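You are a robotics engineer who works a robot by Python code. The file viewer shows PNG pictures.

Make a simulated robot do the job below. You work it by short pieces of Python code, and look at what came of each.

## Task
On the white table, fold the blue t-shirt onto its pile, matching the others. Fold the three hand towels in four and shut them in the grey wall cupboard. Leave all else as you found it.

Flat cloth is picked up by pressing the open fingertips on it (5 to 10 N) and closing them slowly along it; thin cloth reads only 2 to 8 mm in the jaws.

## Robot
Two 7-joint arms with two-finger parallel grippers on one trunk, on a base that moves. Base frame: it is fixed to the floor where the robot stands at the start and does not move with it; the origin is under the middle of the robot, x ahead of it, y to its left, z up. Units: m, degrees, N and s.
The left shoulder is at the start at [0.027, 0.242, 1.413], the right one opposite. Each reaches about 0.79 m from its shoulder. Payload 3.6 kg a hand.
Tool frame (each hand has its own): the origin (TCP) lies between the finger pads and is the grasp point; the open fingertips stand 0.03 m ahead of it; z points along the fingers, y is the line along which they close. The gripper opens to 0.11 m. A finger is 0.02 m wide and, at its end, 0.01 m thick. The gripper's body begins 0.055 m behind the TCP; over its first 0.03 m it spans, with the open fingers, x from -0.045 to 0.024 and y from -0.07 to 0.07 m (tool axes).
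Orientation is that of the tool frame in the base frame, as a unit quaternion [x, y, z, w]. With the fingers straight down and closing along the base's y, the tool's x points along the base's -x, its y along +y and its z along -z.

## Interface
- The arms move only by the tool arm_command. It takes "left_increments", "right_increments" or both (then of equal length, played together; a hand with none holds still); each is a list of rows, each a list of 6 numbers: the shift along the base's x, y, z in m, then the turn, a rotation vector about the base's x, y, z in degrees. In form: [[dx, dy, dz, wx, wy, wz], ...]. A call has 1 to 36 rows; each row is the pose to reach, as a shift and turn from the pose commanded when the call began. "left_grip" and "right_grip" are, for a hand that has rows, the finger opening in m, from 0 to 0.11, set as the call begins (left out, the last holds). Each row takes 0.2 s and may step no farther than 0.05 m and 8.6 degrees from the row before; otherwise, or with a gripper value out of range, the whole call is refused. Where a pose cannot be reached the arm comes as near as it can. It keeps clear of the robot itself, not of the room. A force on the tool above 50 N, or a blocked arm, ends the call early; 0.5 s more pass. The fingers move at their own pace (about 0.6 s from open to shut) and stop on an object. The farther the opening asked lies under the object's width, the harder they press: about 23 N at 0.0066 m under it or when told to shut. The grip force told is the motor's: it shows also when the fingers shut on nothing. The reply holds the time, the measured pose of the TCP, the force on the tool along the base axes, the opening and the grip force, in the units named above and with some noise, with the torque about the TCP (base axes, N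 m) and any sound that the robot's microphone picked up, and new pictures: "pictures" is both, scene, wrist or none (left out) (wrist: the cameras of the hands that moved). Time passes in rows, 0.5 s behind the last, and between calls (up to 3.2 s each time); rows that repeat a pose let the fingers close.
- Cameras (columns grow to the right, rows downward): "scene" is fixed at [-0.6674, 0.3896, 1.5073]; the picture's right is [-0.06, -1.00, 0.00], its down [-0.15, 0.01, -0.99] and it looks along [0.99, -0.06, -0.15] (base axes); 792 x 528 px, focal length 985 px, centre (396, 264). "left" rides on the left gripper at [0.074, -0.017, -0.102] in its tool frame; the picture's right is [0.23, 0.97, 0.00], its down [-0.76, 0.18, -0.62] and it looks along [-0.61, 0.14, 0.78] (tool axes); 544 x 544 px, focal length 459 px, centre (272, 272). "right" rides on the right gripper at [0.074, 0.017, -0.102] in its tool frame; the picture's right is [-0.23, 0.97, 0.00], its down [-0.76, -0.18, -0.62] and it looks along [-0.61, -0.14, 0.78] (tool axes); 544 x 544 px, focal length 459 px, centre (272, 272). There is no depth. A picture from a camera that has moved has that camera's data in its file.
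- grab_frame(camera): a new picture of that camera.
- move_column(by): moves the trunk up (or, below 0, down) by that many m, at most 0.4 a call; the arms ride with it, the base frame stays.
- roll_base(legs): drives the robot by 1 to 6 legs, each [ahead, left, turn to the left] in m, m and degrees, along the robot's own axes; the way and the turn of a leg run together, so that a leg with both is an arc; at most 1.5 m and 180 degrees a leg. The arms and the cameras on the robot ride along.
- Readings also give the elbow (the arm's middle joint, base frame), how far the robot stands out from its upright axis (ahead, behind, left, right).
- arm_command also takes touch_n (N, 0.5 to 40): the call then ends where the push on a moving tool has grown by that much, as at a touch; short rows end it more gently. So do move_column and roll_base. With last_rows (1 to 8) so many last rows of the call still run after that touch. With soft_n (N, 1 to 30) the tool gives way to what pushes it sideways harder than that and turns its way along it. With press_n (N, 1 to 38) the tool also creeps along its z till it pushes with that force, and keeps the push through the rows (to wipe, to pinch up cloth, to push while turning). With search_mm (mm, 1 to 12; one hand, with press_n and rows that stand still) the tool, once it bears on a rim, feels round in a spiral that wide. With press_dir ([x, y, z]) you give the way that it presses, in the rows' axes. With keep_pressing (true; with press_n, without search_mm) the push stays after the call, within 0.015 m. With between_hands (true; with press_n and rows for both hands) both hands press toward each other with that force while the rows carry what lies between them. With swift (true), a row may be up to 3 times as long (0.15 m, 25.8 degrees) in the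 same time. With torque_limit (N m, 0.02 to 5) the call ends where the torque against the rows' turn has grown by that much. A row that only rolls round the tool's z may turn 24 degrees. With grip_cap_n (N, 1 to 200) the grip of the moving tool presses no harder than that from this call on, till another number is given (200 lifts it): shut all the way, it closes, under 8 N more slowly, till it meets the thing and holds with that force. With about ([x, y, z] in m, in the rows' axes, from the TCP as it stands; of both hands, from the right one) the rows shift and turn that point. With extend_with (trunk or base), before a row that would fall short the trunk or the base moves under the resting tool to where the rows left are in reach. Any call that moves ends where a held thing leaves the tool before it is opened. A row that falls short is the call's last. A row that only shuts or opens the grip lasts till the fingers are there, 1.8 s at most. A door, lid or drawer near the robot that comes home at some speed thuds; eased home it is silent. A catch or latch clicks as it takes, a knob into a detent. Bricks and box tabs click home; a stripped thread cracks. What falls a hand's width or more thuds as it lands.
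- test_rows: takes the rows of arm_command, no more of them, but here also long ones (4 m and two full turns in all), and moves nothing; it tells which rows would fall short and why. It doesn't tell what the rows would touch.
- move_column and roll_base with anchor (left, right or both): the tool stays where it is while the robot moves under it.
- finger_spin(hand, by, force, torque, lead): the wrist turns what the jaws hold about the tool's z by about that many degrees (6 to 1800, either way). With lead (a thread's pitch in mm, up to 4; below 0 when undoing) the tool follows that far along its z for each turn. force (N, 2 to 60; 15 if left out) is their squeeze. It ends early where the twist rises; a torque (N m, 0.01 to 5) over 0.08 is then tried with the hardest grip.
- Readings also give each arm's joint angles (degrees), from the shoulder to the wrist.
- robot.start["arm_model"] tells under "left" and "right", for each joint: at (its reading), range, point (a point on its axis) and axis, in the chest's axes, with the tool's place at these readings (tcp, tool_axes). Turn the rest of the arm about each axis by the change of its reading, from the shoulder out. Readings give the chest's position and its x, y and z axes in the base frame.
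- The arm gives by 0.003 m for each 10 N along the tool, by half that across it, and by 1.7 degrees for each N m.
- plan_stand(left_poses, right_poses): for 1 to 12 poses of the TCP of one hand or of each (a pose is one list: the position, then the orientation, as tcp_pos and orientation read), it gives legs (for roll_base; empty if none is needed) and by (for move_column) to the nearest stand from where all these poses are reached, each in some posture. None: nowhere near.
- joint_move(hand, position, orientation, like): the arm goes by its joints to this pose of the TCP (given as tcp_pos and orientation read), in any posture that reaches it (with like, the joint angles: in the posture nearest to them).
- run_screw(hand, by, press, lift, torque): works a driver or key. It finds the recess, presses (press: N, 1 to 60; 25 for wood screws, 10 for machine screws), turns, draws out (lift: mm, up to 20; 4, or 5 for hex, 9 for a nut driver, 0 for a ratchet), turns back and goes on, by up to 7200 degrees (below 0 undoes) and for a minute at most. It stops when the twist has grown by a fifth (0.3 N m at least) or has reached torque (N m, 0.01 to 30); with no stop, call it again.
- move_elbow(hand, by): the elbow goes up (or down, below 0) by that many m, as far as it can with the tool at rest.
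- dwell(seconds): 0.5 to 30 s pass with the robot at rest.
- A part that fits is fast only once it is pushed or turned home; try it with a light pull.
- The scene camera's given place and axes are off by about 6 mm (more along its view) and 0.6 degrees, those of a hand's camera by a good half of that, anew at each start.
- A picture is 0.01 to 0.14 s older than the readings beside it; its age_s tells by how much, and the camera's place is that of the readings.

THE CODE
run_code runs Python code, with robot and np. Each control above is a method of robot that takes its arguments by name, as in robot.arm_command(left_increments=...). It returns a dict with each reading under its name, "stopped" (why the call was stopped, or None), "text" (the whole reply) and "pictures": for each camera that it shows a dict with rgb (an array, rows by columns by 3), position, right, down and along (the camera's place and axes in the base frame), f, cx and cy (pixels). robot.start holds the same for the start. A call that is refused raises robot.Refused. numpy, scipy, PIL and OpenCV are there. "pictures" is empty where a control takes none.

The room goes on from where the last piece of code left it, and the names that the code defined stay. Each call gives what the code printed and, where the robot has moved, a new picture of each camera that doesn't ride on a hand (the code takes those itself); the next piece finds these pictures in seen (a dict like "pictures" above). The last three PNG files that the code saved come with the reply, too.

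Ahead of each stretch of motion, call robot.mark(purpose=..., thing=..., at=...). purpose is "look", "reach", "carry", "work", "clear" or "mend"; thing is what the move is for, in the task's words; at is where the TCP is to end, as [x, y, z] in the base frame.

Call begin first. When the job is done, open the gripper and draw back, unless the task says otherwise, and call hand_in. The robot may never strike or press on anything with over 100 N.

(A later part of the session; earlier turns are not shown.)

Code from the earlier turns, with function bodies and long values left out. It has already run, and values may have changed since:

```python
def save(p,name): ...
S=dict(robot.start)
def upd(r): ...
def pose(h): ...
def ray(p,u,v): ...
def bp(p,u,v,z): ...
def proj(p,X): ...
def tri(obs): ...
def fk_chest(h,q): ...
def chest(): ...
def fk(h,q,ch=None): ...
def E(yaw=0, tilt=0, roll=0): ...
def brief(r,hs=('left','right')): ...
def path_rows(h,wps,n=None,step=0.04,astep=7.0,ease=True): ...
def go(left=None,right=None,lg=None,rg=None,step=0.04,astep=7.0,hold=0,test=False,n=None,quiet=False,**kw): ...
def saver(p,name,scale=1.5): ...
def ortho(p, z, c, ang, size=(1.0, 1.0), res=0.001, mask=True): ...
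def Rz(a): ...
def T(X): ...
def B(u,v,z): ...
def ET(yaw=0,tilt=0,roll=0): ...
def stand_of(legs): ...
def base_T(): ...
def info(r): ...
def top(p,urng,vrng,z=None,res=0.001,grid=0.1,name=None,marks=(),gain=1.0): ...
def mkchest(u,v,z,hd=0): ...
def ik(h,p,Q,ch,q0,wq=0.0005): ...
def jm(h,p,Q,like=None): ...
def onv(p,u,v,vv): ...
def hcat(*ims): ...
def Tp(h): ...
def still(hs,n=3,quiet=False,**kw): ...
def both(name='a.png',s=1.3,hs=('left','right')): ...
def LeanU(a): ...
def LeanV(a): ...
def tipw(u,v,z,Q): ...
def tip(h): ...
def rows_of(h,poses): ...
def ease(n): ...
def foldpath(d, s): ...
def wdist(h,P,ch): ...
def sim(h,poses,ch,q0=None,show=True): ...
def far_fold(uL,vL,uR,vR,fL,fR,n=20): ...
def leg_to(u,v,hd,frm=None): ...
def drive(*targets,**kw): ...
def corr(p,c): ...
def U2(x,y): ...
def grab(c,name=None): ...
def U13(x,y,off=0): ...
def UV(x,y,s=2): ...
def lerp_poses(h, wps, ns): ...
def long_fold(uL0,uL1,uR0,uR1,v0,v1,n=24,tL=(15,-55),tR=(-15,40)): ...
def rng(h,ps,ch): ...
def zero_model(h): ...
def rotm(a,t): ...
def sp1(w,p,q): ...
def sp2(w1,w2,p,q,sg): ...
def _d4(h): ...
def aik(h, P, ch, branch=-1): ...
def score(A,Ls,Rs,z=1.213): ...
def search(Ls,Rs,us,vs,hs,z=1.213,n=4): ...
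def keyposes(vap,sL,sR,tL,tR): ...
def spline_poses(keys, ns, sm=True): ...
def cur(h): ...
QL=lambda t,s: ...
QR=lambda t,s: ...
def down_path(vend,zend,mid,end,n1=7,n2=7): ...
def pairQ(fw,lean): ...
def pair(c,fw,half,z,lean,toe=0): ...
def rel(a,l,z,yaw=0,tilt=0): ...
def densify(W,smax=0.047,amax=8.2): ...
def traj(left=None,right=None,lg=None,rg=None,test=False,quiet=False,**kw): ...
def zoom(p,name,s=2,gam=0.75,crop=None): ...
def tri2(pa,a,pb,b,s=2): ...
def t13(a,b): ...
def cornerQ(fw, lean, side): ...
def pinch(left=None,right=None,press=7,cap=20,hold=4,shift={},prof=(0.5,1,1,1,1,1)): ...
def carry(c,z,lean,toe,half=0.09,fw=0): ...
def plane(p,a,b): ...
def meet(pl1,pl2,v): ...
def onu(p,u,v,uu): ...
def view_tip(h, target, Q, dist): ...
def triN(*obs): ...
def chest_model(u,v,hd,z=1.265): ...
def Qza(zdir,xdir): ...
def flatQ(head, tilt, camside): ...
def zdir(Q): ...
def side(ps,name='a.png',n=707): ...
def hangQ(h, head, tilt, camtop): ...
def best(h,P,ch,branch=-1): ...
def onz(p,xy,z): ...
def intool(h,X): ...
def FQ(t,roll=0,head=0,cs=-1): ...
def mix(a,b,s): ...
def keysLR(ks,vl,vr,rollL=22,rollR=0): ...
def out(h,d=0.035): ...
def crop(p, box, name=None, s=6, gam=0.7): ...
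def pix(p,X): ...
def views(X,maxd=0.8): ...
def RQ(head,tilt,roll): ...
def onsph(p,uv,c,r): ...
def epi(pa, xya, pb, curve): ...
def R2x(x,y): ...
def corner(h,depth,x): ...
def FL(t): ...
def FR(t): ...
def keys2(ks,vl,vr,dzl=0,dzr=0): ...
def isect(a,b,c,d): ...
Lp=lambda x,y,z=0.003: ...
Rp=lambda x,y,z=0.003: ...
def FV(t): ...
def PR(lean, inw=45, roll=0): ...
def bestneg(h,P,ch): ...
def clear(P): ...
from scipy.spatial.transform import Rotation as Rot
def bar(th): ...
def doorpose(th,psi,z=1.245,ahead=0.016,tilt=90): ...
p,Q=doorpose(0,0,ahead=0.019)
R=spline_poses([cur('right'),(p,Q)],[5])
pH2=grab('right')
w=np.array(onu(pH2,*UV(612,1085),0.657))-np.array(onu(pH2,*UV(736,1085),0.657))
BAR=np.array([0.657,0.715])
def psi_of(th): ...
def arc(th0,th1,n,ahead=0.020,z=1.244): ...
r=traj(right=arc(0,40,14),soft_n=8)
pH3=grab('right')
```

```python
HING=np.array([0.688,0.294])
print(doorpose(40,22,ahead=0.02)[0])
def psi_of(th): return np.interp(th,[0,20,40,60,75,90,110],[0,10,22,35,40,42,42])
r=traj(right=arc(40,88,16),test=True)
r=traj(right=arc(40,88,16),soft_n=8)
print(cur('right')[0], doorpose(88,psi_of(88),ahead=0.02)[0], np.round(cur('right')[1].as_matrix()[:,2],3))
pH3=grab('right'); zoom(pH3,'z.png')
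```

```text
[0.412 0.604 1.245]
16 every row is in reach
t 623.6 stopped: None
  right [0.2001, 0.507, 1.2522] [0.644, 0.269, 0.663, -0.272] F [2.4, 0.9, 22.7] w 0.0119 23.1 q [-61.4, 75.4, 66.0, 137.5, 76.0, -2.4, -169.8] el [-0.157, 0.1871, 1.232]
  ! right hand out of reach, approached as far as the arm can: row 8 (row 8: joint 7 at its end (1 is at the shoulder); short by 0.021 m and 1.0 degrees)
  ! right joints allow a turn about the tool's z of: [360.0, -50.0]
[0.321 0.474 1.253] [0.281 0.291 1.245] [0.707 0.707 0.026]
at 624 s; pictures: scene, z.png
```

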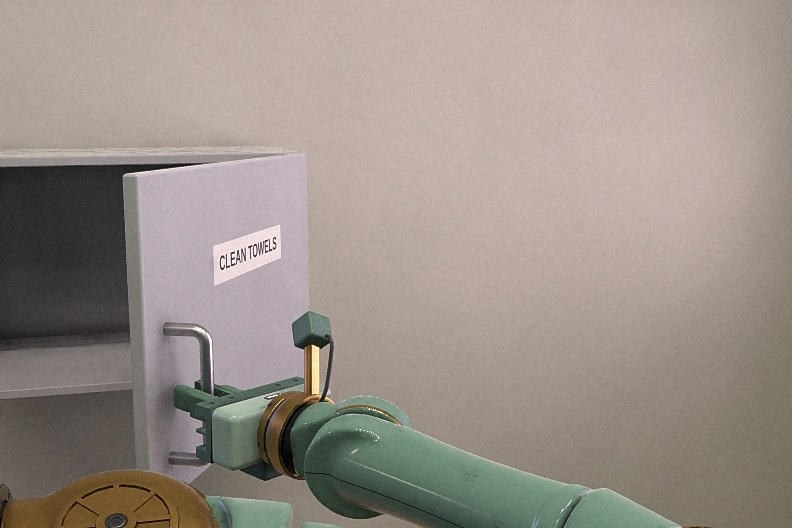

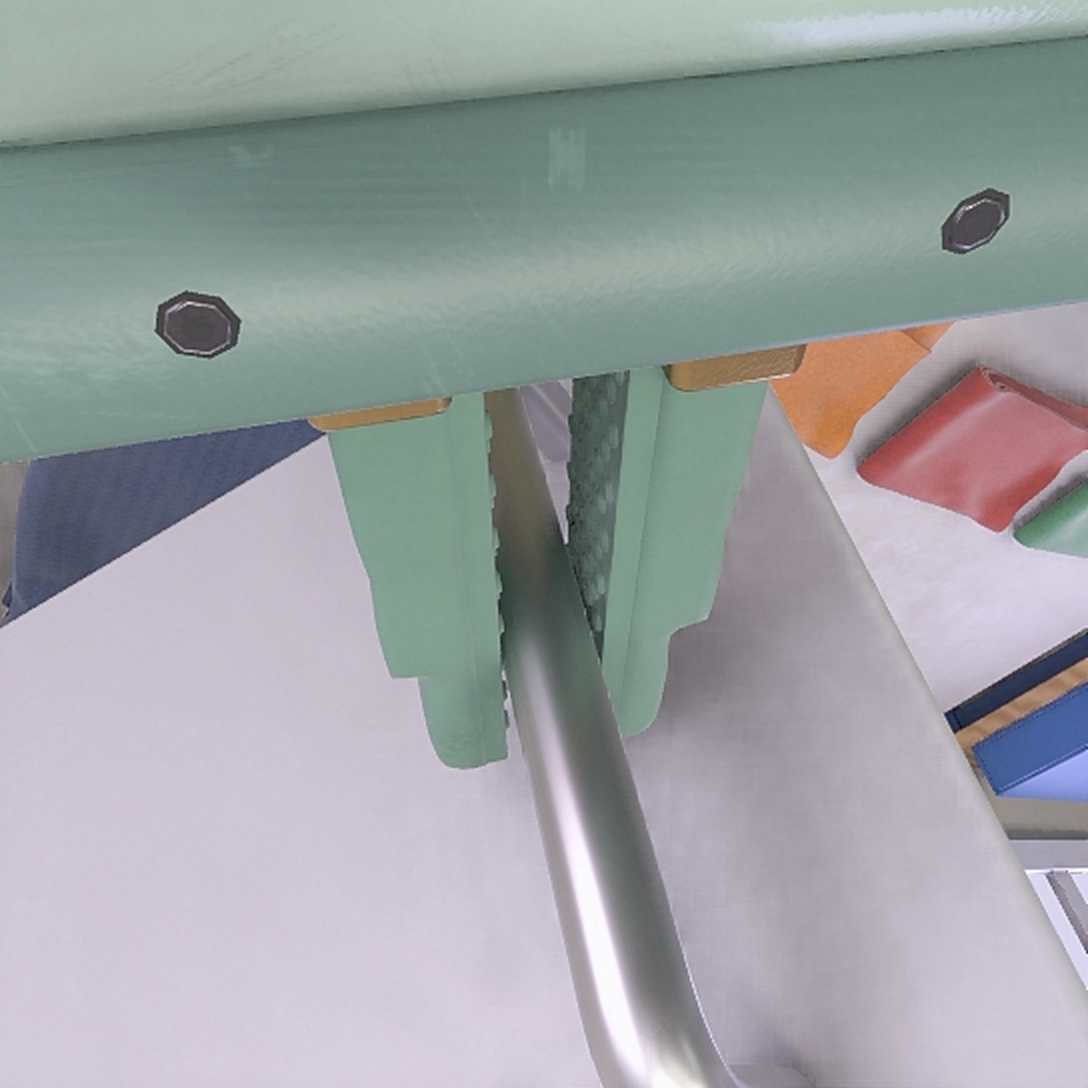

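```python
c=cur('right'); zt=c[1].as_matrix()[:,2]; psi=np.degrees(np.arctan2(zt[1],zt[0]))-11.4
b=c[0][:2]-0.02*np.array([np.cos(np.radians(psi)),np.sin(np.radians(psi))])
d=b-HING; d0=BAR-HING
th=np.degrees(np.arctan2(d[1],d[0])-np.arctan2(d0[1],d0[0])); print(psi,b,np.linalg.norm(d),np.linalg.norm(d0),th)
for ps_ in ([33.6,36,40,42],[33.6,42,50,50],[33.6,30,30,30],[33.6,24,20,20]):
    def psi_of(t,ps_=ps_): return np.interp(t,[th,70,85,105],ps_)
    print(ps_); traj(right=arc(th,100,14,z=1.2556),test=True)
print(r['text'][-900:])
```

```text
33.576589799852904 [0.305 0.463] 0.4189031346045962 0.42213978727431034 61.99994595700009
[33.6, 36, 40, 42]
14 right hand would fall short: row 1, 2, 3, 4, 5, 6, 7, 8, 9, 10, 11, 12, 13, 14 (row 1: joint 1, 7 at its end (1 is at the shoulder); short by 0.012 m and 2.0 degrees; another posture of the arm reaches the last pose; with extend_with the robot looks for a place from which the rows are in reach)
[33.6, 42, 50, 50]
14 right hand would fall short: row 1, 2, 3, 4, 5, 6, 7, 8, 9, 10, 11, 12, 13, 14 (row 1: joint 1, 7 at its end (1 is at the shoulder); short by 0.013 m and 2.0 degrees; another posture of the arm reaches the last pose; with extend_with the robot looks for a place from which the rows are in reach)
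[33.6, 30, 30, 30]
14 right hand would fall short: row 1, 2, 3, 4, 5, 6, 7, 8, 9, 10, 11, 12, 13, 14 (row 1: joint 1, 7 at its end (1 is at the shoulder); short by 0.008 m and 1.0 degrees; another posture of the arm reaches the last pose; with extend_with the robot looks for a place from which the rows are in reach)
[33.6, 24, 20, 20]
14 right hand would fall short: row 5, 6, 7, 8, 9, 10, 11, 12, 13, 14 (row 5: joint 1, 7 at its end (1 is at the shoulder); short by 0.025 m and 0.0 degrees; another posture of the arm reaches the last pose; with extend_with the robot looks for a place from which the rows are in reach)
e: 0.1
left_joint angles: [62.4, 66.1, -62.4, 130.5, 118.8, -118.4, 101.1]
left_elbow: [-0.1949, 1.268, 1.1949]
right_tcp_pos: [0.2001, 0.507, 1.2522]
right_orientation: [0.644, 0.269, 0.663, -0.272]
right_contact_force: [2.4, 0.9, 22.7]
right_wrist_torque: [-0.01, -0.32, -0.16]
right_width: 0.0119
right_finger_force: 23.1
right_joint angles: [-61.4, 75.4, 66.0, 137.5, 76.0, -2.4, -169.8]
right_elbow: [-0.157, 0.1871, 1.232]
right hand out of reach, approached as far as the arm can: row 8 (row 8: joint 7 at its end (1 is at the shoulder); short by 0.021 m and 1.0 degrees)
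right joints allow a turn about the tool's z of: [360.0, -50.0]
trunk travel left (down, up): [-0.378, 0.385]
robot x, y, heading: [-0.2742, 0.724, 11.5]
stands out: [0.46, 0.32, 0.59, 0.62]
chest position: [-0.243, 0.7326, 1.2654]
chest axes: [[0.9764, 0.198, -0.0863], [-0.1988, 0.98, -0.001], [0.0844, 0.0181, 0.9963]]
at 624 s; pictures: scene
```

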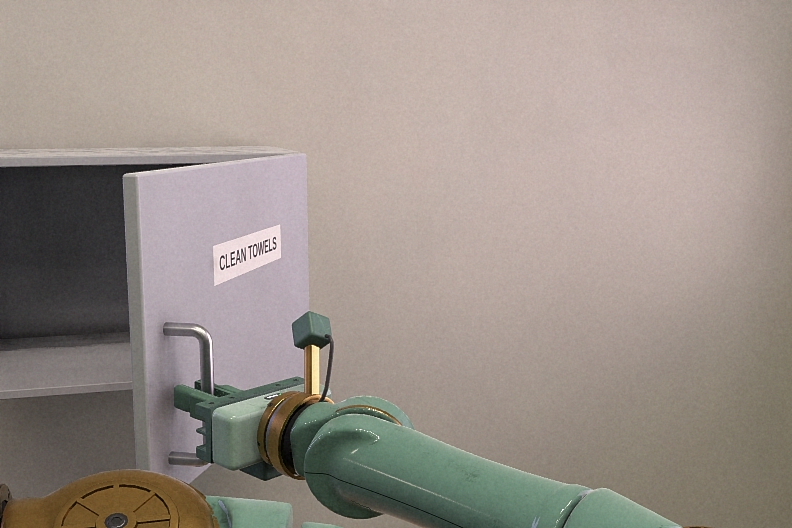

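```python
def arc2(th0,th1,n,keys,ps_,tl_,z=1.2556,ahead=0.02):
    s=np.linspace(0,1,n+1)[1:]; s=0.5*(s*s*(3-2*s))+0.5*s
    o=[]
    for t in th0+(th1-th0)*s:
        p,Q=doorpose(t,np.interp(t,keys,ps_),z=z,ahead=ahead,tilt=np.interp(t,keys,tl_)); o.append(tipw(*p,Q))
    return o
print(np.round(pairQ(0,100).as_matrix()[:,2],2))
import io,contextlib
for ps_ in ([33.6,30,30,35],[33.6,24,20,20],[33.6,34,38,42],[33.6,20,15,15]):
  for tl_ in ([91.5,100,100,95],[91.5,106,108,100],[91.5,82,80,80]):
    print(ps_,tl_,end=' ')
    f=io.StringIO()
    with contextlib.redirect_stdout(f): traj(right=arc2(th,100,16,[th,68,85,105],ps_,tl_),test=True)
    print(f.getvalue()[:170].strip())
```

```text
[0.97 0.19 0.17]
[33.6, 30, 30, 35] [91.5, 100, 100, 95] 16 right hand would fall short: row 1 (row 1: joint 1, 7 at its end (1 is at the shoulder); short by 0.006 m and 1.0 degrees; another posture of the arm reaches the last
[33.6, 30, 30, 35] [91.5, 106, 108, 100] 16 every row is in reach
[33.6, 30, 30, 35] [91.5, 82, 80, 80] 16 right hand would fall short: row 2, 3, 4, 5, 6, 7, 8, 9, 10, 11, 12, 13, 14, 15, 16 (row 2: joint 1, 7 at its end (1 is at the shoulder); short by 0.016 m and 3.0 degr
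[33.6, 24, 20, 20] [91.5, 100, 100, 95] 16 every row is in reach
[33.6, 24, 20, 20] [91.5, 106, 108, 100] 16 every row is in reach
[33.6, 24, 20, 20] [91.5, 82, 80, 80] 16 every row is in reach
[33.6, 34, 38, 42] [91.5, 100, 100, 95] 16 right hand would fall short: row 1, 2, 3, 4, 5, 6, 7, 8, 9, 10, 11, 12, 13, 14, 15, 16 (row 1: joint 1, 7 at its end (1 is at the shoulder); short by 0.009 m and 2.0 d
[33.6, 34, 38, 42] [91.5, 106, 108, 100] 16 right hand would fall short: row 1 (row 1: joint 1, 7 at its end (1 is at the shoulder); short by 0.01 m and 3.0 degrees; another posture of the arm reaches the last p
[33.6, 34, 38, 42] [91.5, 82, 80, 80] 16 right hand would fall short: row 1, 2, 3, 4, 5, 6, 7, 8, 9, 10, 11, 12, 13, 14, 15, 16 (row 1: joint 1, 7 at its end (1 is at the shoulder); short by 0.011 m and 2.0 d
[33.6, 20, 15, 15] [91.5, 100, 100, 95] 16 every row is in reach
[33.6, 20, 15, 15] [91.5, 106, 108, 100] 16 every row is in reach
[33.6, 20, 15, 15] [91.5, 82, 80, 80] 16 every row is in reach
at 624 s; pictures: scene
```

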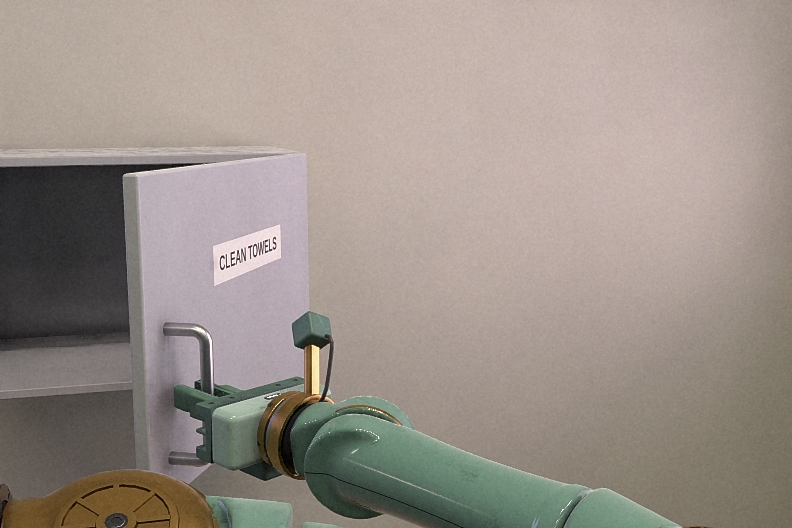

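```python
KE=[th,68,85,105]; PS=[33.6,25,24,28]; TL=[91.5,104,105,98]
A=arc2(th,90,12,KE,PS,TL,z=1.2522,ahead=0.022)
traj(right=A,test=True)
r=traj(right=A,rg=0.019)
print(cur('right')[0])
pH3=grab('right'); zoom(pH3,'z.png')
```

```text
12 every row is in reach
t 626.5 stopped: None
  right [0.2032, 0.3021, 1.2419] [0.597, 0.192, 0.738, -0.251] F [-1.6, 1.5, -1.8] w 0.0188 0.0 q [-65.5, 60.6, 68.1, 111.0, 3.2, 39.6, -119.8] el [-0.2359, 0.1951, 1.211]
  ! right joints allow a turn about the tool's z of: [290.0, -100.0]
[0.285 0.268 1.248]
at 626 s; pictures: scene, z.png
```

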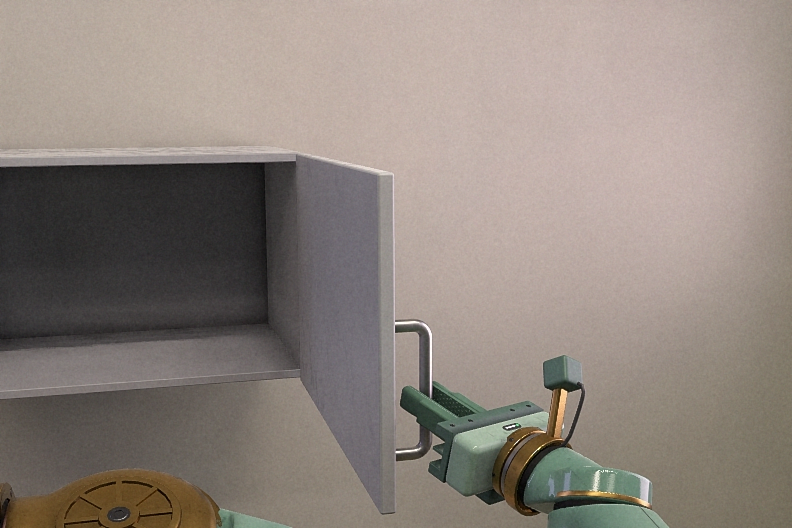

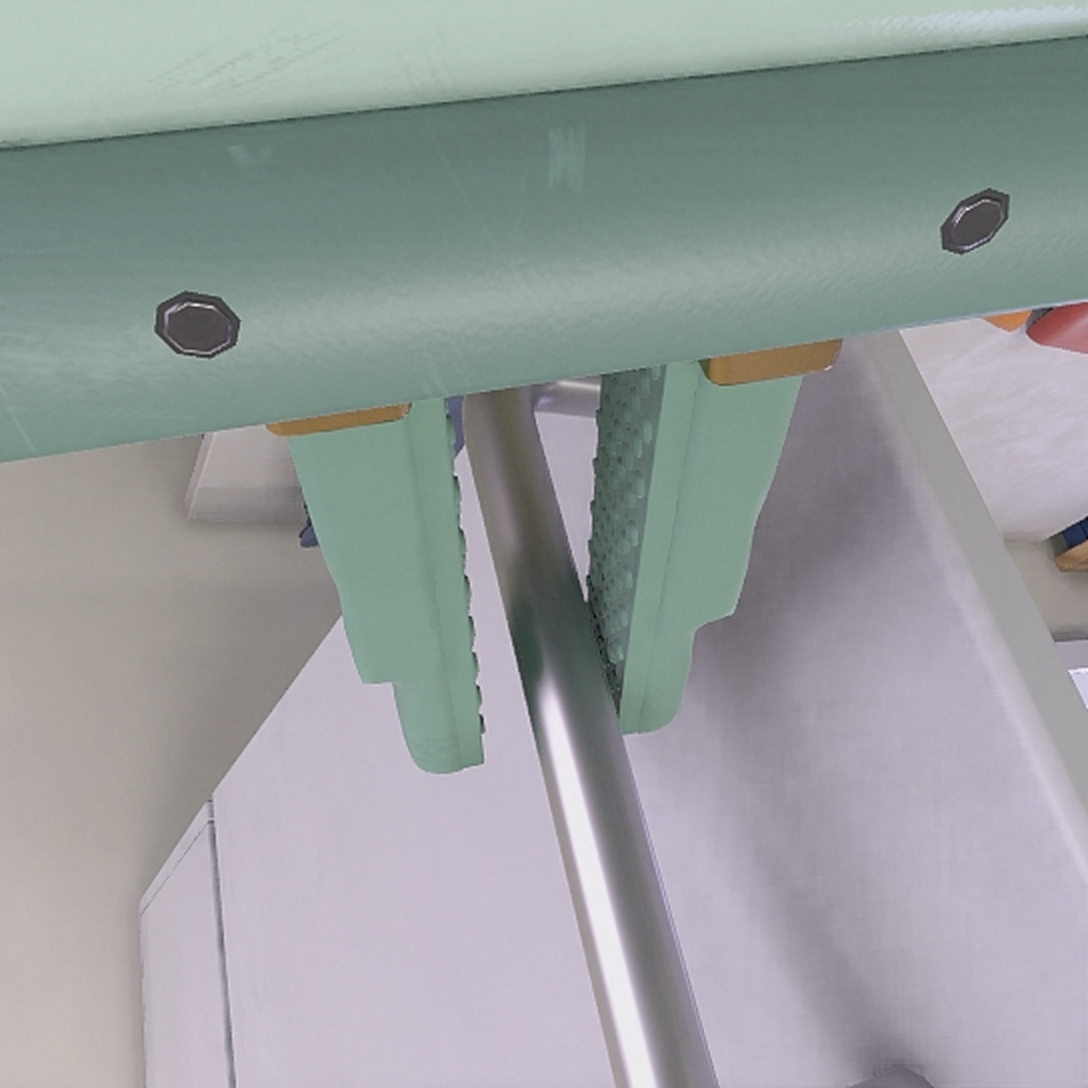

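```python
KE=[90,110]; PS=[25,35]; TL=[103,96]
A=arc2(90,110,12,KE,PS,TL,z=1.2440,ahead=0.022)
traj(right=A,test=True)
r=traj(right=A,touch_n=4)
print(cur('right')[0])
pH3=grab('right'); zoom(pH3,'z.png')
```

```text
12 every row is in reach
t 632.6 stopped: None
  right [0.2672, 0.1732, 1.2431] [0.616, 0.262, 0.683, -0.291] F [-1.6, 1.2, -1.2] w 0.0188 0.4 q [-43.9, 84.4, 47.3, 55.8, -20.4, 87.3, -121.0] el [-0.1079, 0.1928, 1.2429]
  ! right joints allow a turn about the tool's z of: [290.0, -50.0]
[0.321 0.134 1.246]
at 633 s; pictures: scene, z.png
```

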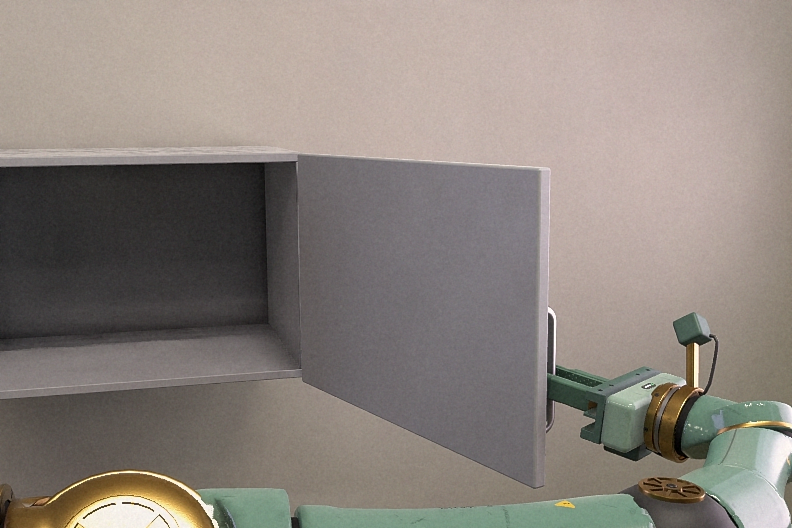

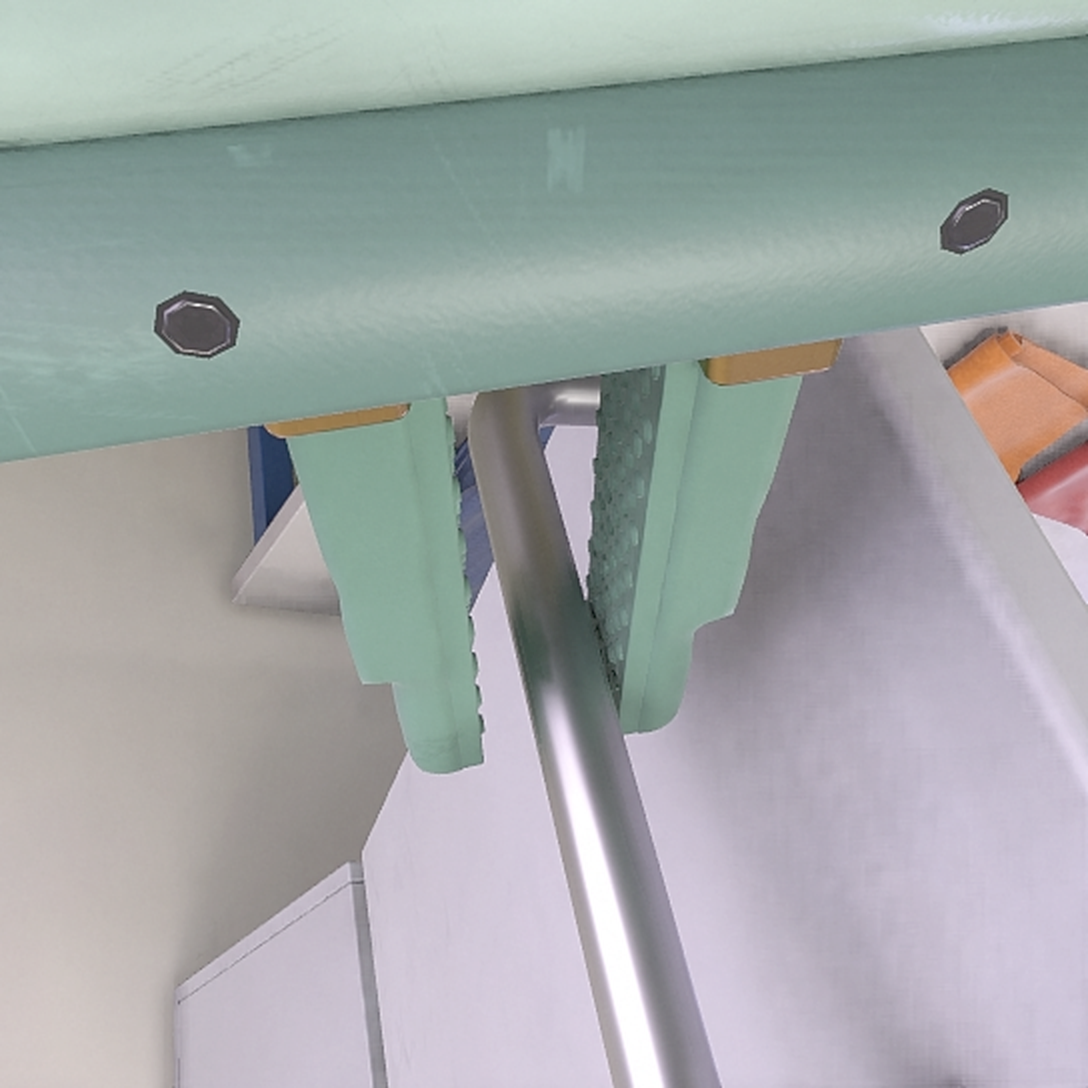

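```python
ps=grab('scene')
crop(ps,(150,130,400,420),'c.png',s=4)
for nm,xy in dict(fbr=(300,369),ftr=(297,162),fbl=(0,390),ftl=(0,167),obr=(301,377),obl=(0,399)).items():
    print(nm,np.round(onu(ps,*xy,0.708),3))
for zf in (1.165,1.168,1.171):
    print(zf,np.round(onz(ps,(268,323),zf),3),np.round(onz(ps,(0,340),zf),3))
for vv in (0.309,0.312):
    print(np.round(onv(ps,268,323,vv),3),np.round(onv(ps,264,163,vv),3))
print('door edge',np.round(onz(ps,(533,486),1.154),3),np.round(onz(ps,(543,486),1.154),3))
```

```text
fbr [0.708 0.306 1.166]
ftr [0.708 0.306 1.444]
fbl [0.708 0.685 1.164]
ftl [0.708 0.67  1.443]
obr [0.708 0.305 1.154]
obl [0.708 0.686 1.153]
1.165 [0.609 0.18  1.165] [ 0.603 -0.004  1.165]
1.168 [0.598 0.183 1.168] [0.593 0.001 1.168]
1.171 [0.588 0.186 1.171] [0.583 0.005 1.171]
[1.007 0.309 1.167] [1.017 0.309 1.428]
[0.984 0.312 1.172] [0.994 0.312 1.429]
door edge [1.268 0.257 1.154] [1.27  0.267 1.154]
at 633 s; pictures: c.png
```

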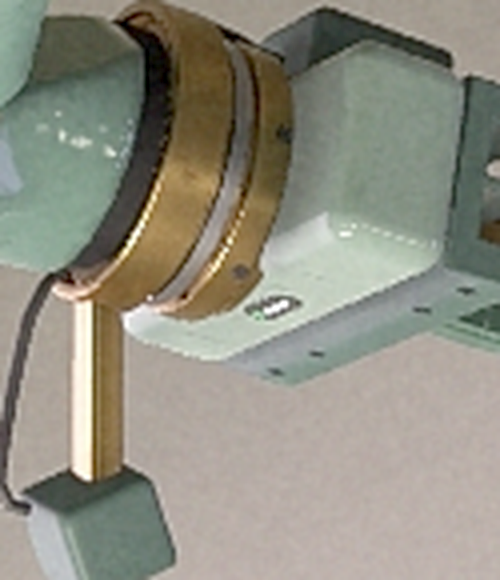

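```python
print(np.round(FL(90).as_matrix(),2)); print(np.round(FR(90).as_matrix(),2))
def show(h,p,Q,ch,br=-1):
    b=best(h,tipw(*p,Q),ch,branch=br)
    return 'None' if b is None else f"{b[0]:4.0f} {np.round(b[1]).astype(int)} el{np.round(b[2],2)}"
vc=0.946; hs=0.08
for bu in (-0.2,-0.15):
    ch=chest_model(bu,vc,0); print('base',bu)
    for nm,u,z,t in [('press0',0.48,0.83,45),('press1',0.32,0.83,45),('back',0.20,0.80,85),('grip',0.272,0.80,90),('lift',0.33,1.0,90),('high',0.42,1.31,90)]:
        print(nm,show('left',(u,vc+hs,z),FL(t),ch),'|',show('right',(u,vc-hs,z),FR(t),ch))
for bs in [(0.10,0.65,0),(0.10,0.65,-8),(0.0,0.53,0)]:
    ch=chest_model(*bs); print('base',bs)
    for nm,u,z,t in [('pre',0.62,1.31,90),('deep',0.87,1.31,90),('down',0.79,1.19,60),('out',0.68,1.22,70)]:
        print(nm,show('left',(u,0.526+hs,z),FL(t),ch),'|',show('right',(u,0.526-hs,z),FR(t),ch))
```

```text
[[-0.2  -0.    0.98]
 [ 0.98 -0.    0.2 ]
 [ 0.    1.    0.  ]]
[[ 0.2   0.    0.98]
 [-0.98  0.    0.2 ]
 [-0.   -1.    0.  ]]
base -0.2
press0   30 [ 65   7 -90  48  35 -51  -3] el[0.12 1.19 1.1 ] |   30 [ 65   7 -90  48  35 -51  -3] el[0.12 0.7  1.1 ]
press1   47 [ 53  24 -90  95  28 -84  23] el[0.07 1.29 1.07] |   47 [ 53  24 -90  95  28 -84  23] el[0.07 0.6  1.07]
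back   43 [ 21  20 -90  82 -42 -96  55] el[-0.06  1.27  0.97] |   43 [ 21  20 -90  82 -42 -96  55] el[-0.06  0.62  0.97]
grip   38 [ 28  15 -90  68 -44 -91  61] el[-0.03  1.24  0.98] |   38 [ 28  15 -90  68 -44 -91  61] el[-0.03  0.65  0.98]
lift   50 [  49   27  -90  107  -15 -100   38] el[0.05 1.3  1.06] |   50 [  49   27  -90  107  -15 -100   38] el[0.06 0.59 1.06]
high   51 [ 103   28  -90  111   39 -100   30] el[0.14 1.31 1.3 ] |   51 [ 103   28  -90  111   39 -100   30] el[0.14 0.58 1.3 ]
base -0.15
press0   38 [ 62  15 -90  68  32 -63   8] el[0.16 1.24 1.09] |   38 [ 62  15 -90  68  32 -63   8] el[0.16 0.65 1.09]
press1   50 [ 48  27 -90 104  26 -93  28] el[0.1  1.3  1.05] |   49 [ 48  26 -90 104  26 -93  28] el[0.1  0.59 1.05]
back   44 [  15   21  -90   86  -45 -101   56] el[-0.05  1.27  0.97] |   44 [  15   21  -90   86  -45 -101   56] el[-0.05  0.62  0.97]
grip   40 [ 23  17 -90  74 -46 -96  61] el[-0.    1.25  0.97] |   40 [ 23  17 -90  74 -46 -96  61] el[-0.    0.64  0.97]
lift   52 [  43   29  -90  115  -18 -106   37] el[0.08 1.31 1.04] |   52 [  43   29  -90  115  -18 -106   37] el[0.08 0.58 1.04]
high   52 [ 109   29  -95  122   48 -112   41] el[0.18 1.31 1.33] |   52 [ 109   29  -95  122   48 -112   41] el[0.18 0.58 1.33]
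base (0.1, 0.65, 0)
pre   28 [ 112    5  -95  113   67 -134   60] el[0.45 0.89 1.35] |    7 [ 146   46 -135  141   42  -93   55] el[0.31 0.2  1.43]
deep   15 [100  -8 -90  45  24 -63  13] el[0.46 0.82 1.29] |   50 [ 80  27 -55  78  18 -55 -18] el[0.43 0.29 1.2 ]
down   23 [100   0 -90  67  61 -85  11] el[0.46 0.86 1.29] |   63 [ 93  40 -80  94  59 -77  -6] el[0.41 0.23 1.26]
out   29 [ 101    6  -90  100   63 -114   39] el[0.46 0.9  1.29] |   45 [ 109   52 -100  126   53  -86   23] el[0.36 0.18 1.31]
base (0.1, 0.65, -8)
pre   31 [ 129    9 -110  120   81 -133   76] el[0.45 0.87 1.43] |   25 [ 132   41 -120  134   39  -90   48] el[0.3  0.19 1.4 ]
deep   30 [100   7 -90  63  27 -75  17] el[0.49 0.85 1.29] |   41 [ 95  18 -80  65  19 -46  -2] el[0.41 0.29 1.27]
down   35 [100  12 -90  79  63 -93  19] el[0.5  0.88 1.29] |   50 [ 99  27 -90  84  61 -67  -8] el[0.39 0.25 1.29]
out   39 [ 101   16  -90  108   69 -124   47] el[0.5  0.89 1.29] |   63 [ 92  40 -80 118  51 -88  11] el[0.35 0.19 1.25]
base (0.0, 0.53, 0)
pre   50 [ 103   27  -90  111   39 -101   30] el[0.34 0.89 1.3 ] |   52 [ 103   29  -90  112   38 -100   30] el[0.34 0.16 1.3 ]
deep  -21 [ 108   -7 -135   26   43  -29   21] el[0.36 0.71 1.32] |  -19 [ 108   -6 -135   26   42  -28   21] el[0.36 0.34 1.31]
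down   29 [ 99   6 -90  47  62 -60 -16] el[0.36 0.77 1.28] |   30 [ 99   7 -90  48  62 -60 -16] el[0.36 0.28 1.28]
out   46 [ 99  23 -90  93  50 -86  16] el[0.35 0.87 1.29] |   47 [ 99  24 -90  94  50 -85  16] el[0.35 0.19 1.29]
at 633 s; pictures: none, as the robot has not moved
```

```python
def fk(h,q,ch=None):
    ch=ch or chest(); m=robot.start['arm_model'][h]
    Rm=np.eye(3); t=np.zeros(3); pts=[]
    for a,pt,ax,qq in zip(m['at'],m['point'],m['axis'],q):
        pt=np.array(pt); ax=np.array(ax)/np.linalg.norm(ax)
        pts.append(Rm@pt+t)
        Rj=Rot.from_rotvec(ax*np.radians(qq-a)).as_matrix()
        t=Rm@(pt-Rj@pt)+t; Rm=Rm@Rj
    tcp=Rm@np.array(m['tcp'])+t; A=Rm@np.array(m['tool_axes']).T
    c,Rc=ch
    W=lambda x: T(c+Rc@x)
    return dict(tip=W(tcp+0.03*A[:,2]),tcp=c+Rc@tcp,el=W(pts[3]),wr=W(pts[5]),cam=W(tcp+A@np.array([0.1,0,-0.1])),A=Rc@A)
f=fk('right',S['right_joint angles']); print(f['tip'],cur('right')[0],f['el'],T(np.array(S['right_elbow'])))
ch=chest()
P2=(np.array([0.195,0.16,1.13]),pairQ(15,80))
a=aik('right',tipw(*P2[0],P2[1]),ch,branch=1)
qn=np.array(S['right_joint angles'])
ok=a[1]>0
i=np.argmin(np.where(ok,np.abs(a[0]-qn).sum(1),1e9)); q0=a[0][i]; print(np.round(q0))
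P4=(np.array([0.489,0.684,0.91]),FR(45))
b=best('right',tipw(*P4[0],P4[1]),ch); q1=b[1]; print(np.round(q1))
for s in np.linspace(0,1,9):
    f=fk('right',q0+(q1-q0)*s); print(round(s,2),*[f"{k}{np.round(f[k],2)}" for k in ('tip','cam','wr','el')])
```

```text
[0.32  0.134 1.247] [0.321 0.134 1.246] [-0.067  0.21   1.243] [-0.068  0.21   1.243]
[  22.  122.  -85.   99.   42.   80. -172.]
[ 69.  21. -90.  85.  43. -78.  13.]
0.0 tip[0.2  0.16 1.13] cam[0.09 0.13 1.25] wr[-0.01  0.1   1.17] el[-0.11  0.24  1.4 ]
0.12 tip[0.22 0.19 1.02] cam[0.15 0.13 1.15] wr[0.03 0.13 1.09] el[-0.1   0.22  1.34]
0.25 tip[0.26 0.25 0.93] cam[0.21 0.15 1.06] wr[0.08 0.17 1.03] el[-0.08  0.21  1.27]
0.38 tip[0.3  0.31 0.86] cam[0.27 0.2  0.98] wr[0.14 0.23 0.99] el[-0.04  0.22  1.22]
0.5 tip[0.34 0.39 0.82] cam[0.32 0.27 0.93] wr[0.2  0.31 0.97] el[0.01 0.24 1.17]
0.62 tip[0.39 0.46 0.8 ] cam[0.36 0.34 0.9 ] wr[0.26 0.4  0.96] el[0.06 0.27 1.14]
0.75 tip[0.43 0.54 0.81] cam[0.39 0.42 0.91] wr[0.3  0.49 0.98] el[0.11 0.32 1.12]
0.88 tip[0.46 0.61 0.85] cam[0.4  0.5  0.95] wr[0.33 0.59 1.02] el[0.16 0.37 1.12]
1.0 tip[0.49 0.68 0.91] cam[0.4  0.58 1.  ] wr[0.33 0.68 1.07] el[0.2  0.44 1.13]
at 633 s; pictures: none, as the robot has not moved
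```

```python
def rows_rel(h,poses):
    p0,Q0=pose(h)
    return [[float(x) for x in list(p-p0)+list(np.degrees((Q*Q0.inv()).as_rotvec()))] for p,Q in poses]
def tst(L=None,R=None):
    kw={}
    if L is not None: kw['left_increments']=rows_rel('left',L)
    if R is not None: kw['right_increments']=rows_rel('right',R)
    return robot.test_rows(**kw)['text']
def rolltest(h,W):
    p,Q=W[-1]; o=[]
    for sg in (1,-1):
        ex=[(p,Q*Rot.from_euler('z',sg*a,degrees=True)) for a in (40,80,120)]
        Wd=W[-33:] if len(W)>33 else W
        o.append(tst(**{('L' if h=='left' else 'R'):Wd+ex})[:110])
    return o
c=cur('right'); zt=np.array([np.cos(np.radians(35)),np.sin(np.radians(35)),0.1])
P1=(c[0]-0.05*zt+np.array([0,0.002,0]),c[1])
P4=(np.array([0.46,0.684,0.92]),FR(45))
cands={}
for nm,mids in dict(
  a=[(np.array([0.20,0.12,1.19]),pairQ(18,88)),(np.array([0.24,0.36,1.04]),mix(pairQ(15,65),flatQ(15,65,-1),0.5))],
  b=[(np.array([0.20,0.12,1.19]),pairQ(18,88)),(np.array([0.27,0.38,1.02]),mix(pairQ(20,55),flatQ(20,55,-1),0.5))],
  c=[(np.array([0.20,0.12,1.19]),pairQ(18,88)),(np.array([0.25,0.38,1.05]),mix(pairQ(10,75),flatQ(10,75,-1),0.5))]).items():
    W=spline_poses([c,P1]+mids+[P4],[3,4,8,10]); cands[nm]=W
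    print(nm,len(W),tst(R=W)[:120],rolltest('right',W))
```

```text
a 26 right hand would fall short: row 19, 20, 21, 22, 23, 24, 25, 26 (row 19: joint 4, 5 at its end (1 is at the shoulder); s ['right hand would fall short: row 19, 20, 21, 22, 23, 24, 25, 26, 27, 28 (row 19: joint 4, 5 at its end (1 is a', 'right hand would fall short: row 19, 20, 21, 22, 23, 24, 25, 26, 27, 28, 29 (row 19: joint 4, 5 at its end (1 ']
b 26 right hand would fall short: row 19, 20, 21, 22, 23, 24, 25, 26 (row 19: joint 5 at its end (1 is at the shoulder); shor ['right hand would fall short: row 19, 20, 21, 22, 23, 24, 25, 26, 27, 28 (row 19: joint 5 at its end (1 is at t', 'right hand would fall short: row 19, 20, 21, 22, 23, 24, 25, 26, 27, 28, 29 (row 19: joint 5 at its end (1 is ']
c 26 right hand would fall short: row 18, 19, 20, 21, 22, 23, 24, 25, 26 (row 18: joint 4, 5 at its end (1 is at the shoulder ['right hand would fall short: row 18, 19, 20, 21, 22, 23, 24, 25, 26, 27, 28 (row 18: joint 4, 5 at its end (1 ', 'right hand would fall short: row 18, 19, 20, 21, 22, 23, 24, 25, 26, 27, 28, 29 (row 18: joint 4, 5 at its end']
at 633 s; pictures: scene
```

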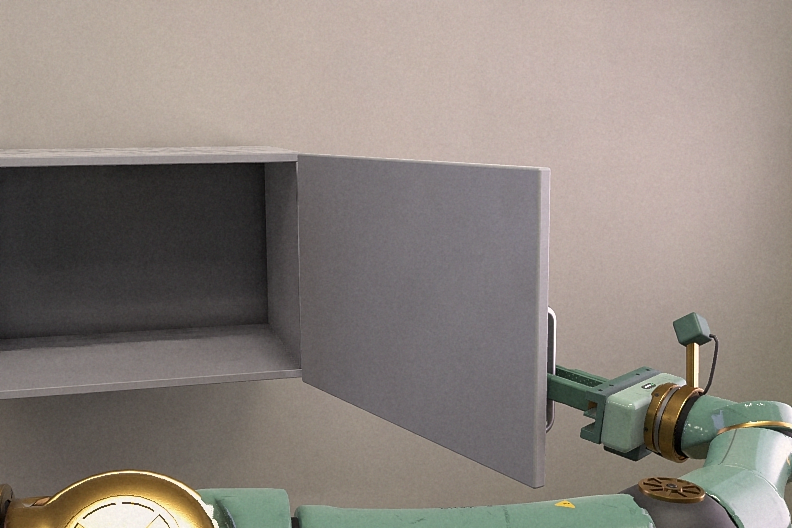

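```python
for tl in (85,95,105,115):
  for (uu,vv,zz) in [(0.24,0.36,1.05),(0.22,0.30,1.08)]:
    mids=[(np.array([0.20,0.12,1.19]),pairQ(18,92)),(np.array([uu,vv,zz]),mix(pairQ(10,tl),flatQ(10,tl,-1),0.5))]
    W=spline_poses([c,P1]+mids+[P4],[3,4,8,12])
    print(tl,(uu,vv,zz),len(W),tst(R=W)[:100],[x[:40] for x in rolltest('right',W)])
```

```text
85 (0.24, 0.36, 1.05) 28 every row is in reach ['right hand would fall short: row 30, 31 ', 'every row is in reach']
85 (0.22, 0.3, 1.08) 28 every row is in reach ['right hand would fall short: row 30, 31 ', 'every row is in reach']
95 (0.24, 0.36, 1.05) 28 every row is in reach ['right hand would fall short: row 30, 31 ', 'every row is in reach']
95 (0.22, 0.3, 1.08) 28 every row is in reach ['right hand would fall short: row 30, 31 ', 'every row is in reach']
105 (0.24, 0.36, 1.05) 28 every row is in reach ['right hand would fall short: row 30, 31 ', 'every row is in reach']
105 (0.22, 0.3, 1.08) 28 every row is in reach ['right hand would fall short: row 30, 31 ', 'every row is in reach']
115 (0.24, 0.36, 1.05) 28 every row is in reach ['right hand would fall short: row 30, 31 ', 'every row is in reach']
115 (0.22, 0.3, 1.08) 28 every row is in reach ['right hand would fall short: row 30, 31 ', 'every row is in reach']
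at 633 s; pictures: scene
```

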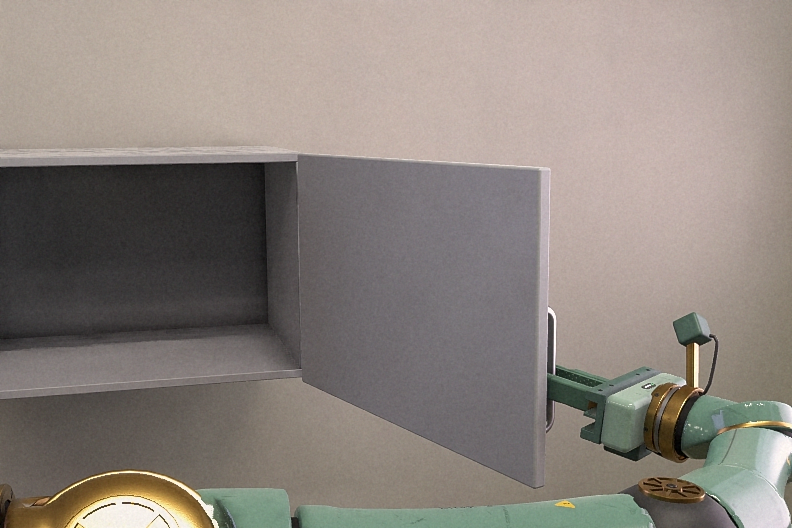

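```python
Pr=(np.array([0.205,0.125,1.16]),pairQ(20,80))
R=spline_poses([c,P1,Pr],[5,9])
L=spline_poses([cur('left'),(np.array([0.499,0.844,0.92]),FL(45))],[14])
traj(left=L,right=R,test=True)
print([np.round(T(p+Q.apply([0,0,0.03])),3) for p,Q in R[::2]])
```

```text
15 every row is in reach
[array([0.317, 0.13 , 1.246]), array([0.3  , 0.116, 1.245]), array([0.284, 0.108, 1.242]), array([0.267, 0.107, 1.236]), array([0.251, 0.108, 1.224]), array([0.234, 0.111, 1.204]), array([0.218, 0.118, 1.18 ]), array([0.205, 0.125, 1.16 ])]
at 633 s; pictures: scene
```

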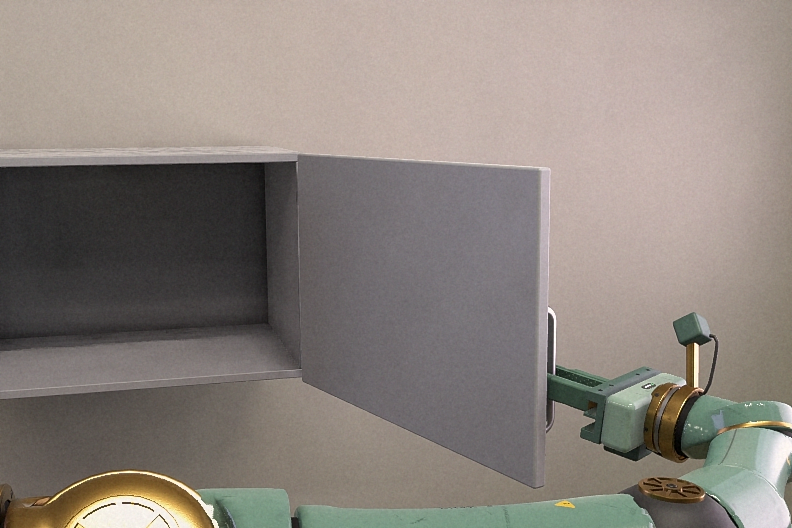

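```python
P1=(c[0]-0.055*zt+np.array([0,0.001,0]),c[1])
Pr=(np.array([0.20,0.080,1.17]),pairQ(24,82))
R=spline_poses([c,P1,Pr],[6,8])
print([np.round(T(p+Q.apply([0,0,0.03])),3) for p,Q in R[::2]])
traj(left=L,right=R,test=True)
robot.mark(purpose="clear",thing="grey wall cupboard door",at=[float(x) for x in R[-1][0]])
r=traj(left=L,right=R,lg=0.04)
```

```text
[array([0.317, 0.131, 1.246]), array([0.303, 0.12 , 1.245]), array([0.288, 0.11 , 1.243]), array([0.271, 0.102, 1.24 ]), array([0.254, 0.094, 1.23 ]), array([0.235, 0.088, 1.212]), array([0.216, 0.083, 1.189]), array([0.2 , 0.08, 1.17])]
15 every row is in reach
t 636.6 stopped: None
  left [0.3008, 0.9212, 0.9407] [0.585, 0.715, 0.296, 0.241] F [-0.6, 1.0, -1.4] w 0.04 0.1 q [64.4, 20.0, -80.7, 84.1, 41.8, -80.3, 6.3] el [-0.0288, 1.102, 1.113]
  right [0.1563, 0.1007, 1.1748] [0.718, 0.23, 0.626, -0.2] F [-1.2, 1.0, -0.9] w 0.0188 0.0 q [-46.8, 63.1, 69.8, 63.7, -57.6, 90.8, -109.2] el [-0.2011, 0.197, 1.183]
  ! left joints allow a turn about the tool's z of: [220.0, -210.0]
  ! right joints allow a turn about the tool's z of: [290.0, -60.0]
at 637 s; pictures: scene
```

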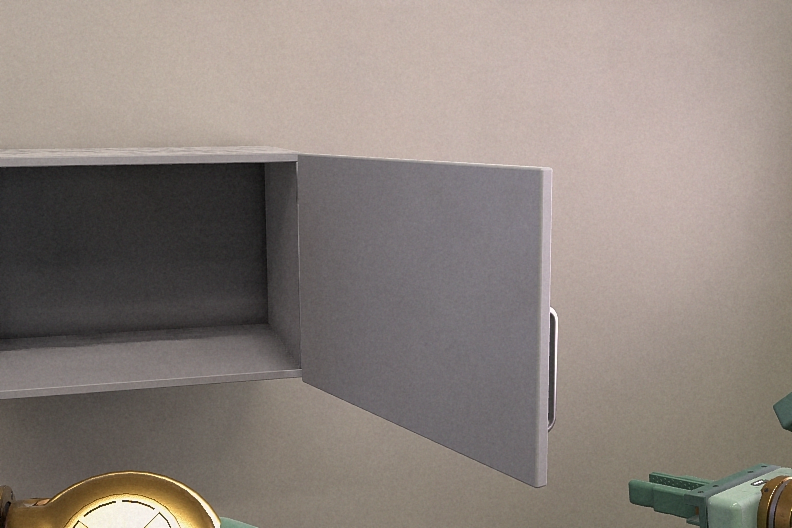

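```python
robot.mark(purpose="reach",thing="orange hand towel",at=[float(x) for x in tipw(0.47,0.866,0.83,FR(45))[0]])
drive((-0.175,0.946,0))
P=tipw(0.45,0.866,0.92,FR(45))
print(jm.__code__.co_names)
```

```text
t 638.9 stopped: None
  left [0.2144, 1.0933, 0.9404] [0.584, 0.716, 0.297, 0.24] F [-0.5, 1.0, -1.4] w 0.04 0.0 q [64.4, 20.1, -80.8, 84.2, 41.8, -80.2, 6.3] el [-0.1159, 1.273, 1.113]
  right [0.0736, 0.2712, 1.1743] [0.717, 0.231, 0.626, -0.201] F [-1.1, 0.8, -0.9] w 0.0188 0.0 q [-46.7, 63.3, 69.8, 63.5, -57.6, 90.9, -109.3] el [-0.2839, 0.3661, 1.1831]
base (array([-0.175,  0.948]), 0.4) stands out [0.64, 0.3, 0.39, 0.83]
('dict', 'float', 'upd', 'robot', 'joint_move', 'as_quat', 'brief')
at 639 s; pictures: scene
```

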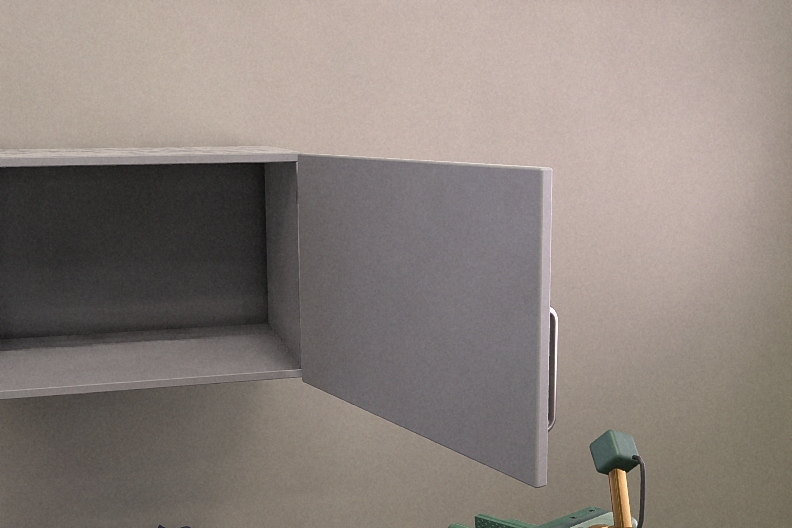

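```python
q0=np.array(S['right_joint angles']); 
P=tipw(0.44,0.862,0.94,FR(45))
a=aik('right',P,chest(),branch=-1); like=np.array([64,20,-81,84,42,-80,6.])
i=np.argmin(np.abs(a[0]-like).sum(1)); q1=a[0][i]; print(np.round(q1))
for s in np.linspace(0,1,9):
    f=fk('right',q0+(q1-q0)*s); print(round(s,2),*[f"{k}{np.round(f[k],2)}" for k in ('tip','cam','wr','el')])
```

```text
[ 65.  23. -80.  90.  45. -84.   8.]
0.0 tip[0.15 0.26 1.17] cam[0.05 0.22 1.29] wr[-0.05  0.17  1.2 ] el[-0.21  0.41  1.18]
0.12 tip[0.2  0.26 1.11] cam[0.08 0.2  1.21] wr[-0.01  0.21  1.11] el[-0.2   0.43  1.14]
0.25 tip[0.27 0.28 1.05] cam[0.14 0.21 1.12] wr[0.05 0.26 1.04] el[-0.17  0.45  1.09]
0.38 tip[0.34 0.34 0.99] cam[0.21 0.26 1.04] wr[0.12 0.35 0.99] el[-0.13  0.47  1.06]
0.5 tip[0.42 0.44 0.94] cam[0.29 0.35 0.98] wr[0.2  0.45 0.97] el[-0.08  0.49  1.04]
0.62 tip[0.48 0.57 0.92] cam[0.35 0.47 0.95] wr[0.27 0.56 0.99] el[-0.02  0.52  1.03]
0.75 tip[0.49 0.71 0.92] cam[0.38 0.59 0.96] wr[0.3  0.68 1.02] el[0.04 0.55 1.04]
0.88 tip[0.47 0.81 0.93] cam[0.37 0.7  0.99] wr[0.31 0.78 1.06] el[0.1  0.58 1.07]
1.0 tip[0.44 0.86 0.94] cam[0.35 0.76 1.03] wr[0.28 0.86 1.1 ] el[0.14 0.61 1.12]
at 639 s; pictures: none, as the robot has not moved
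```

```python
r=jm('right',P[0],P[1],like=[float(x) for x in q1])
pL,pR=both('a.png')
print(cur('left')[0],cur('right')[0])
```

```text
t 643.0 stopped: None
  right [0.2402, 0.9277, 0.9614] [0.715, -0.585, 0.244, -0.295] F [-0.6, 0.5, -0.2] w 0.0188 0.0 q [64.4, 22.8, -78.5, 89.7, 44.2, -84.8, 6.9] el [0.014, 0.628, 1.1168]
[0.447 1.03  0.919] [0.44  0.862 0.94 ]
at 643 s; pictures: scene, a.png
```

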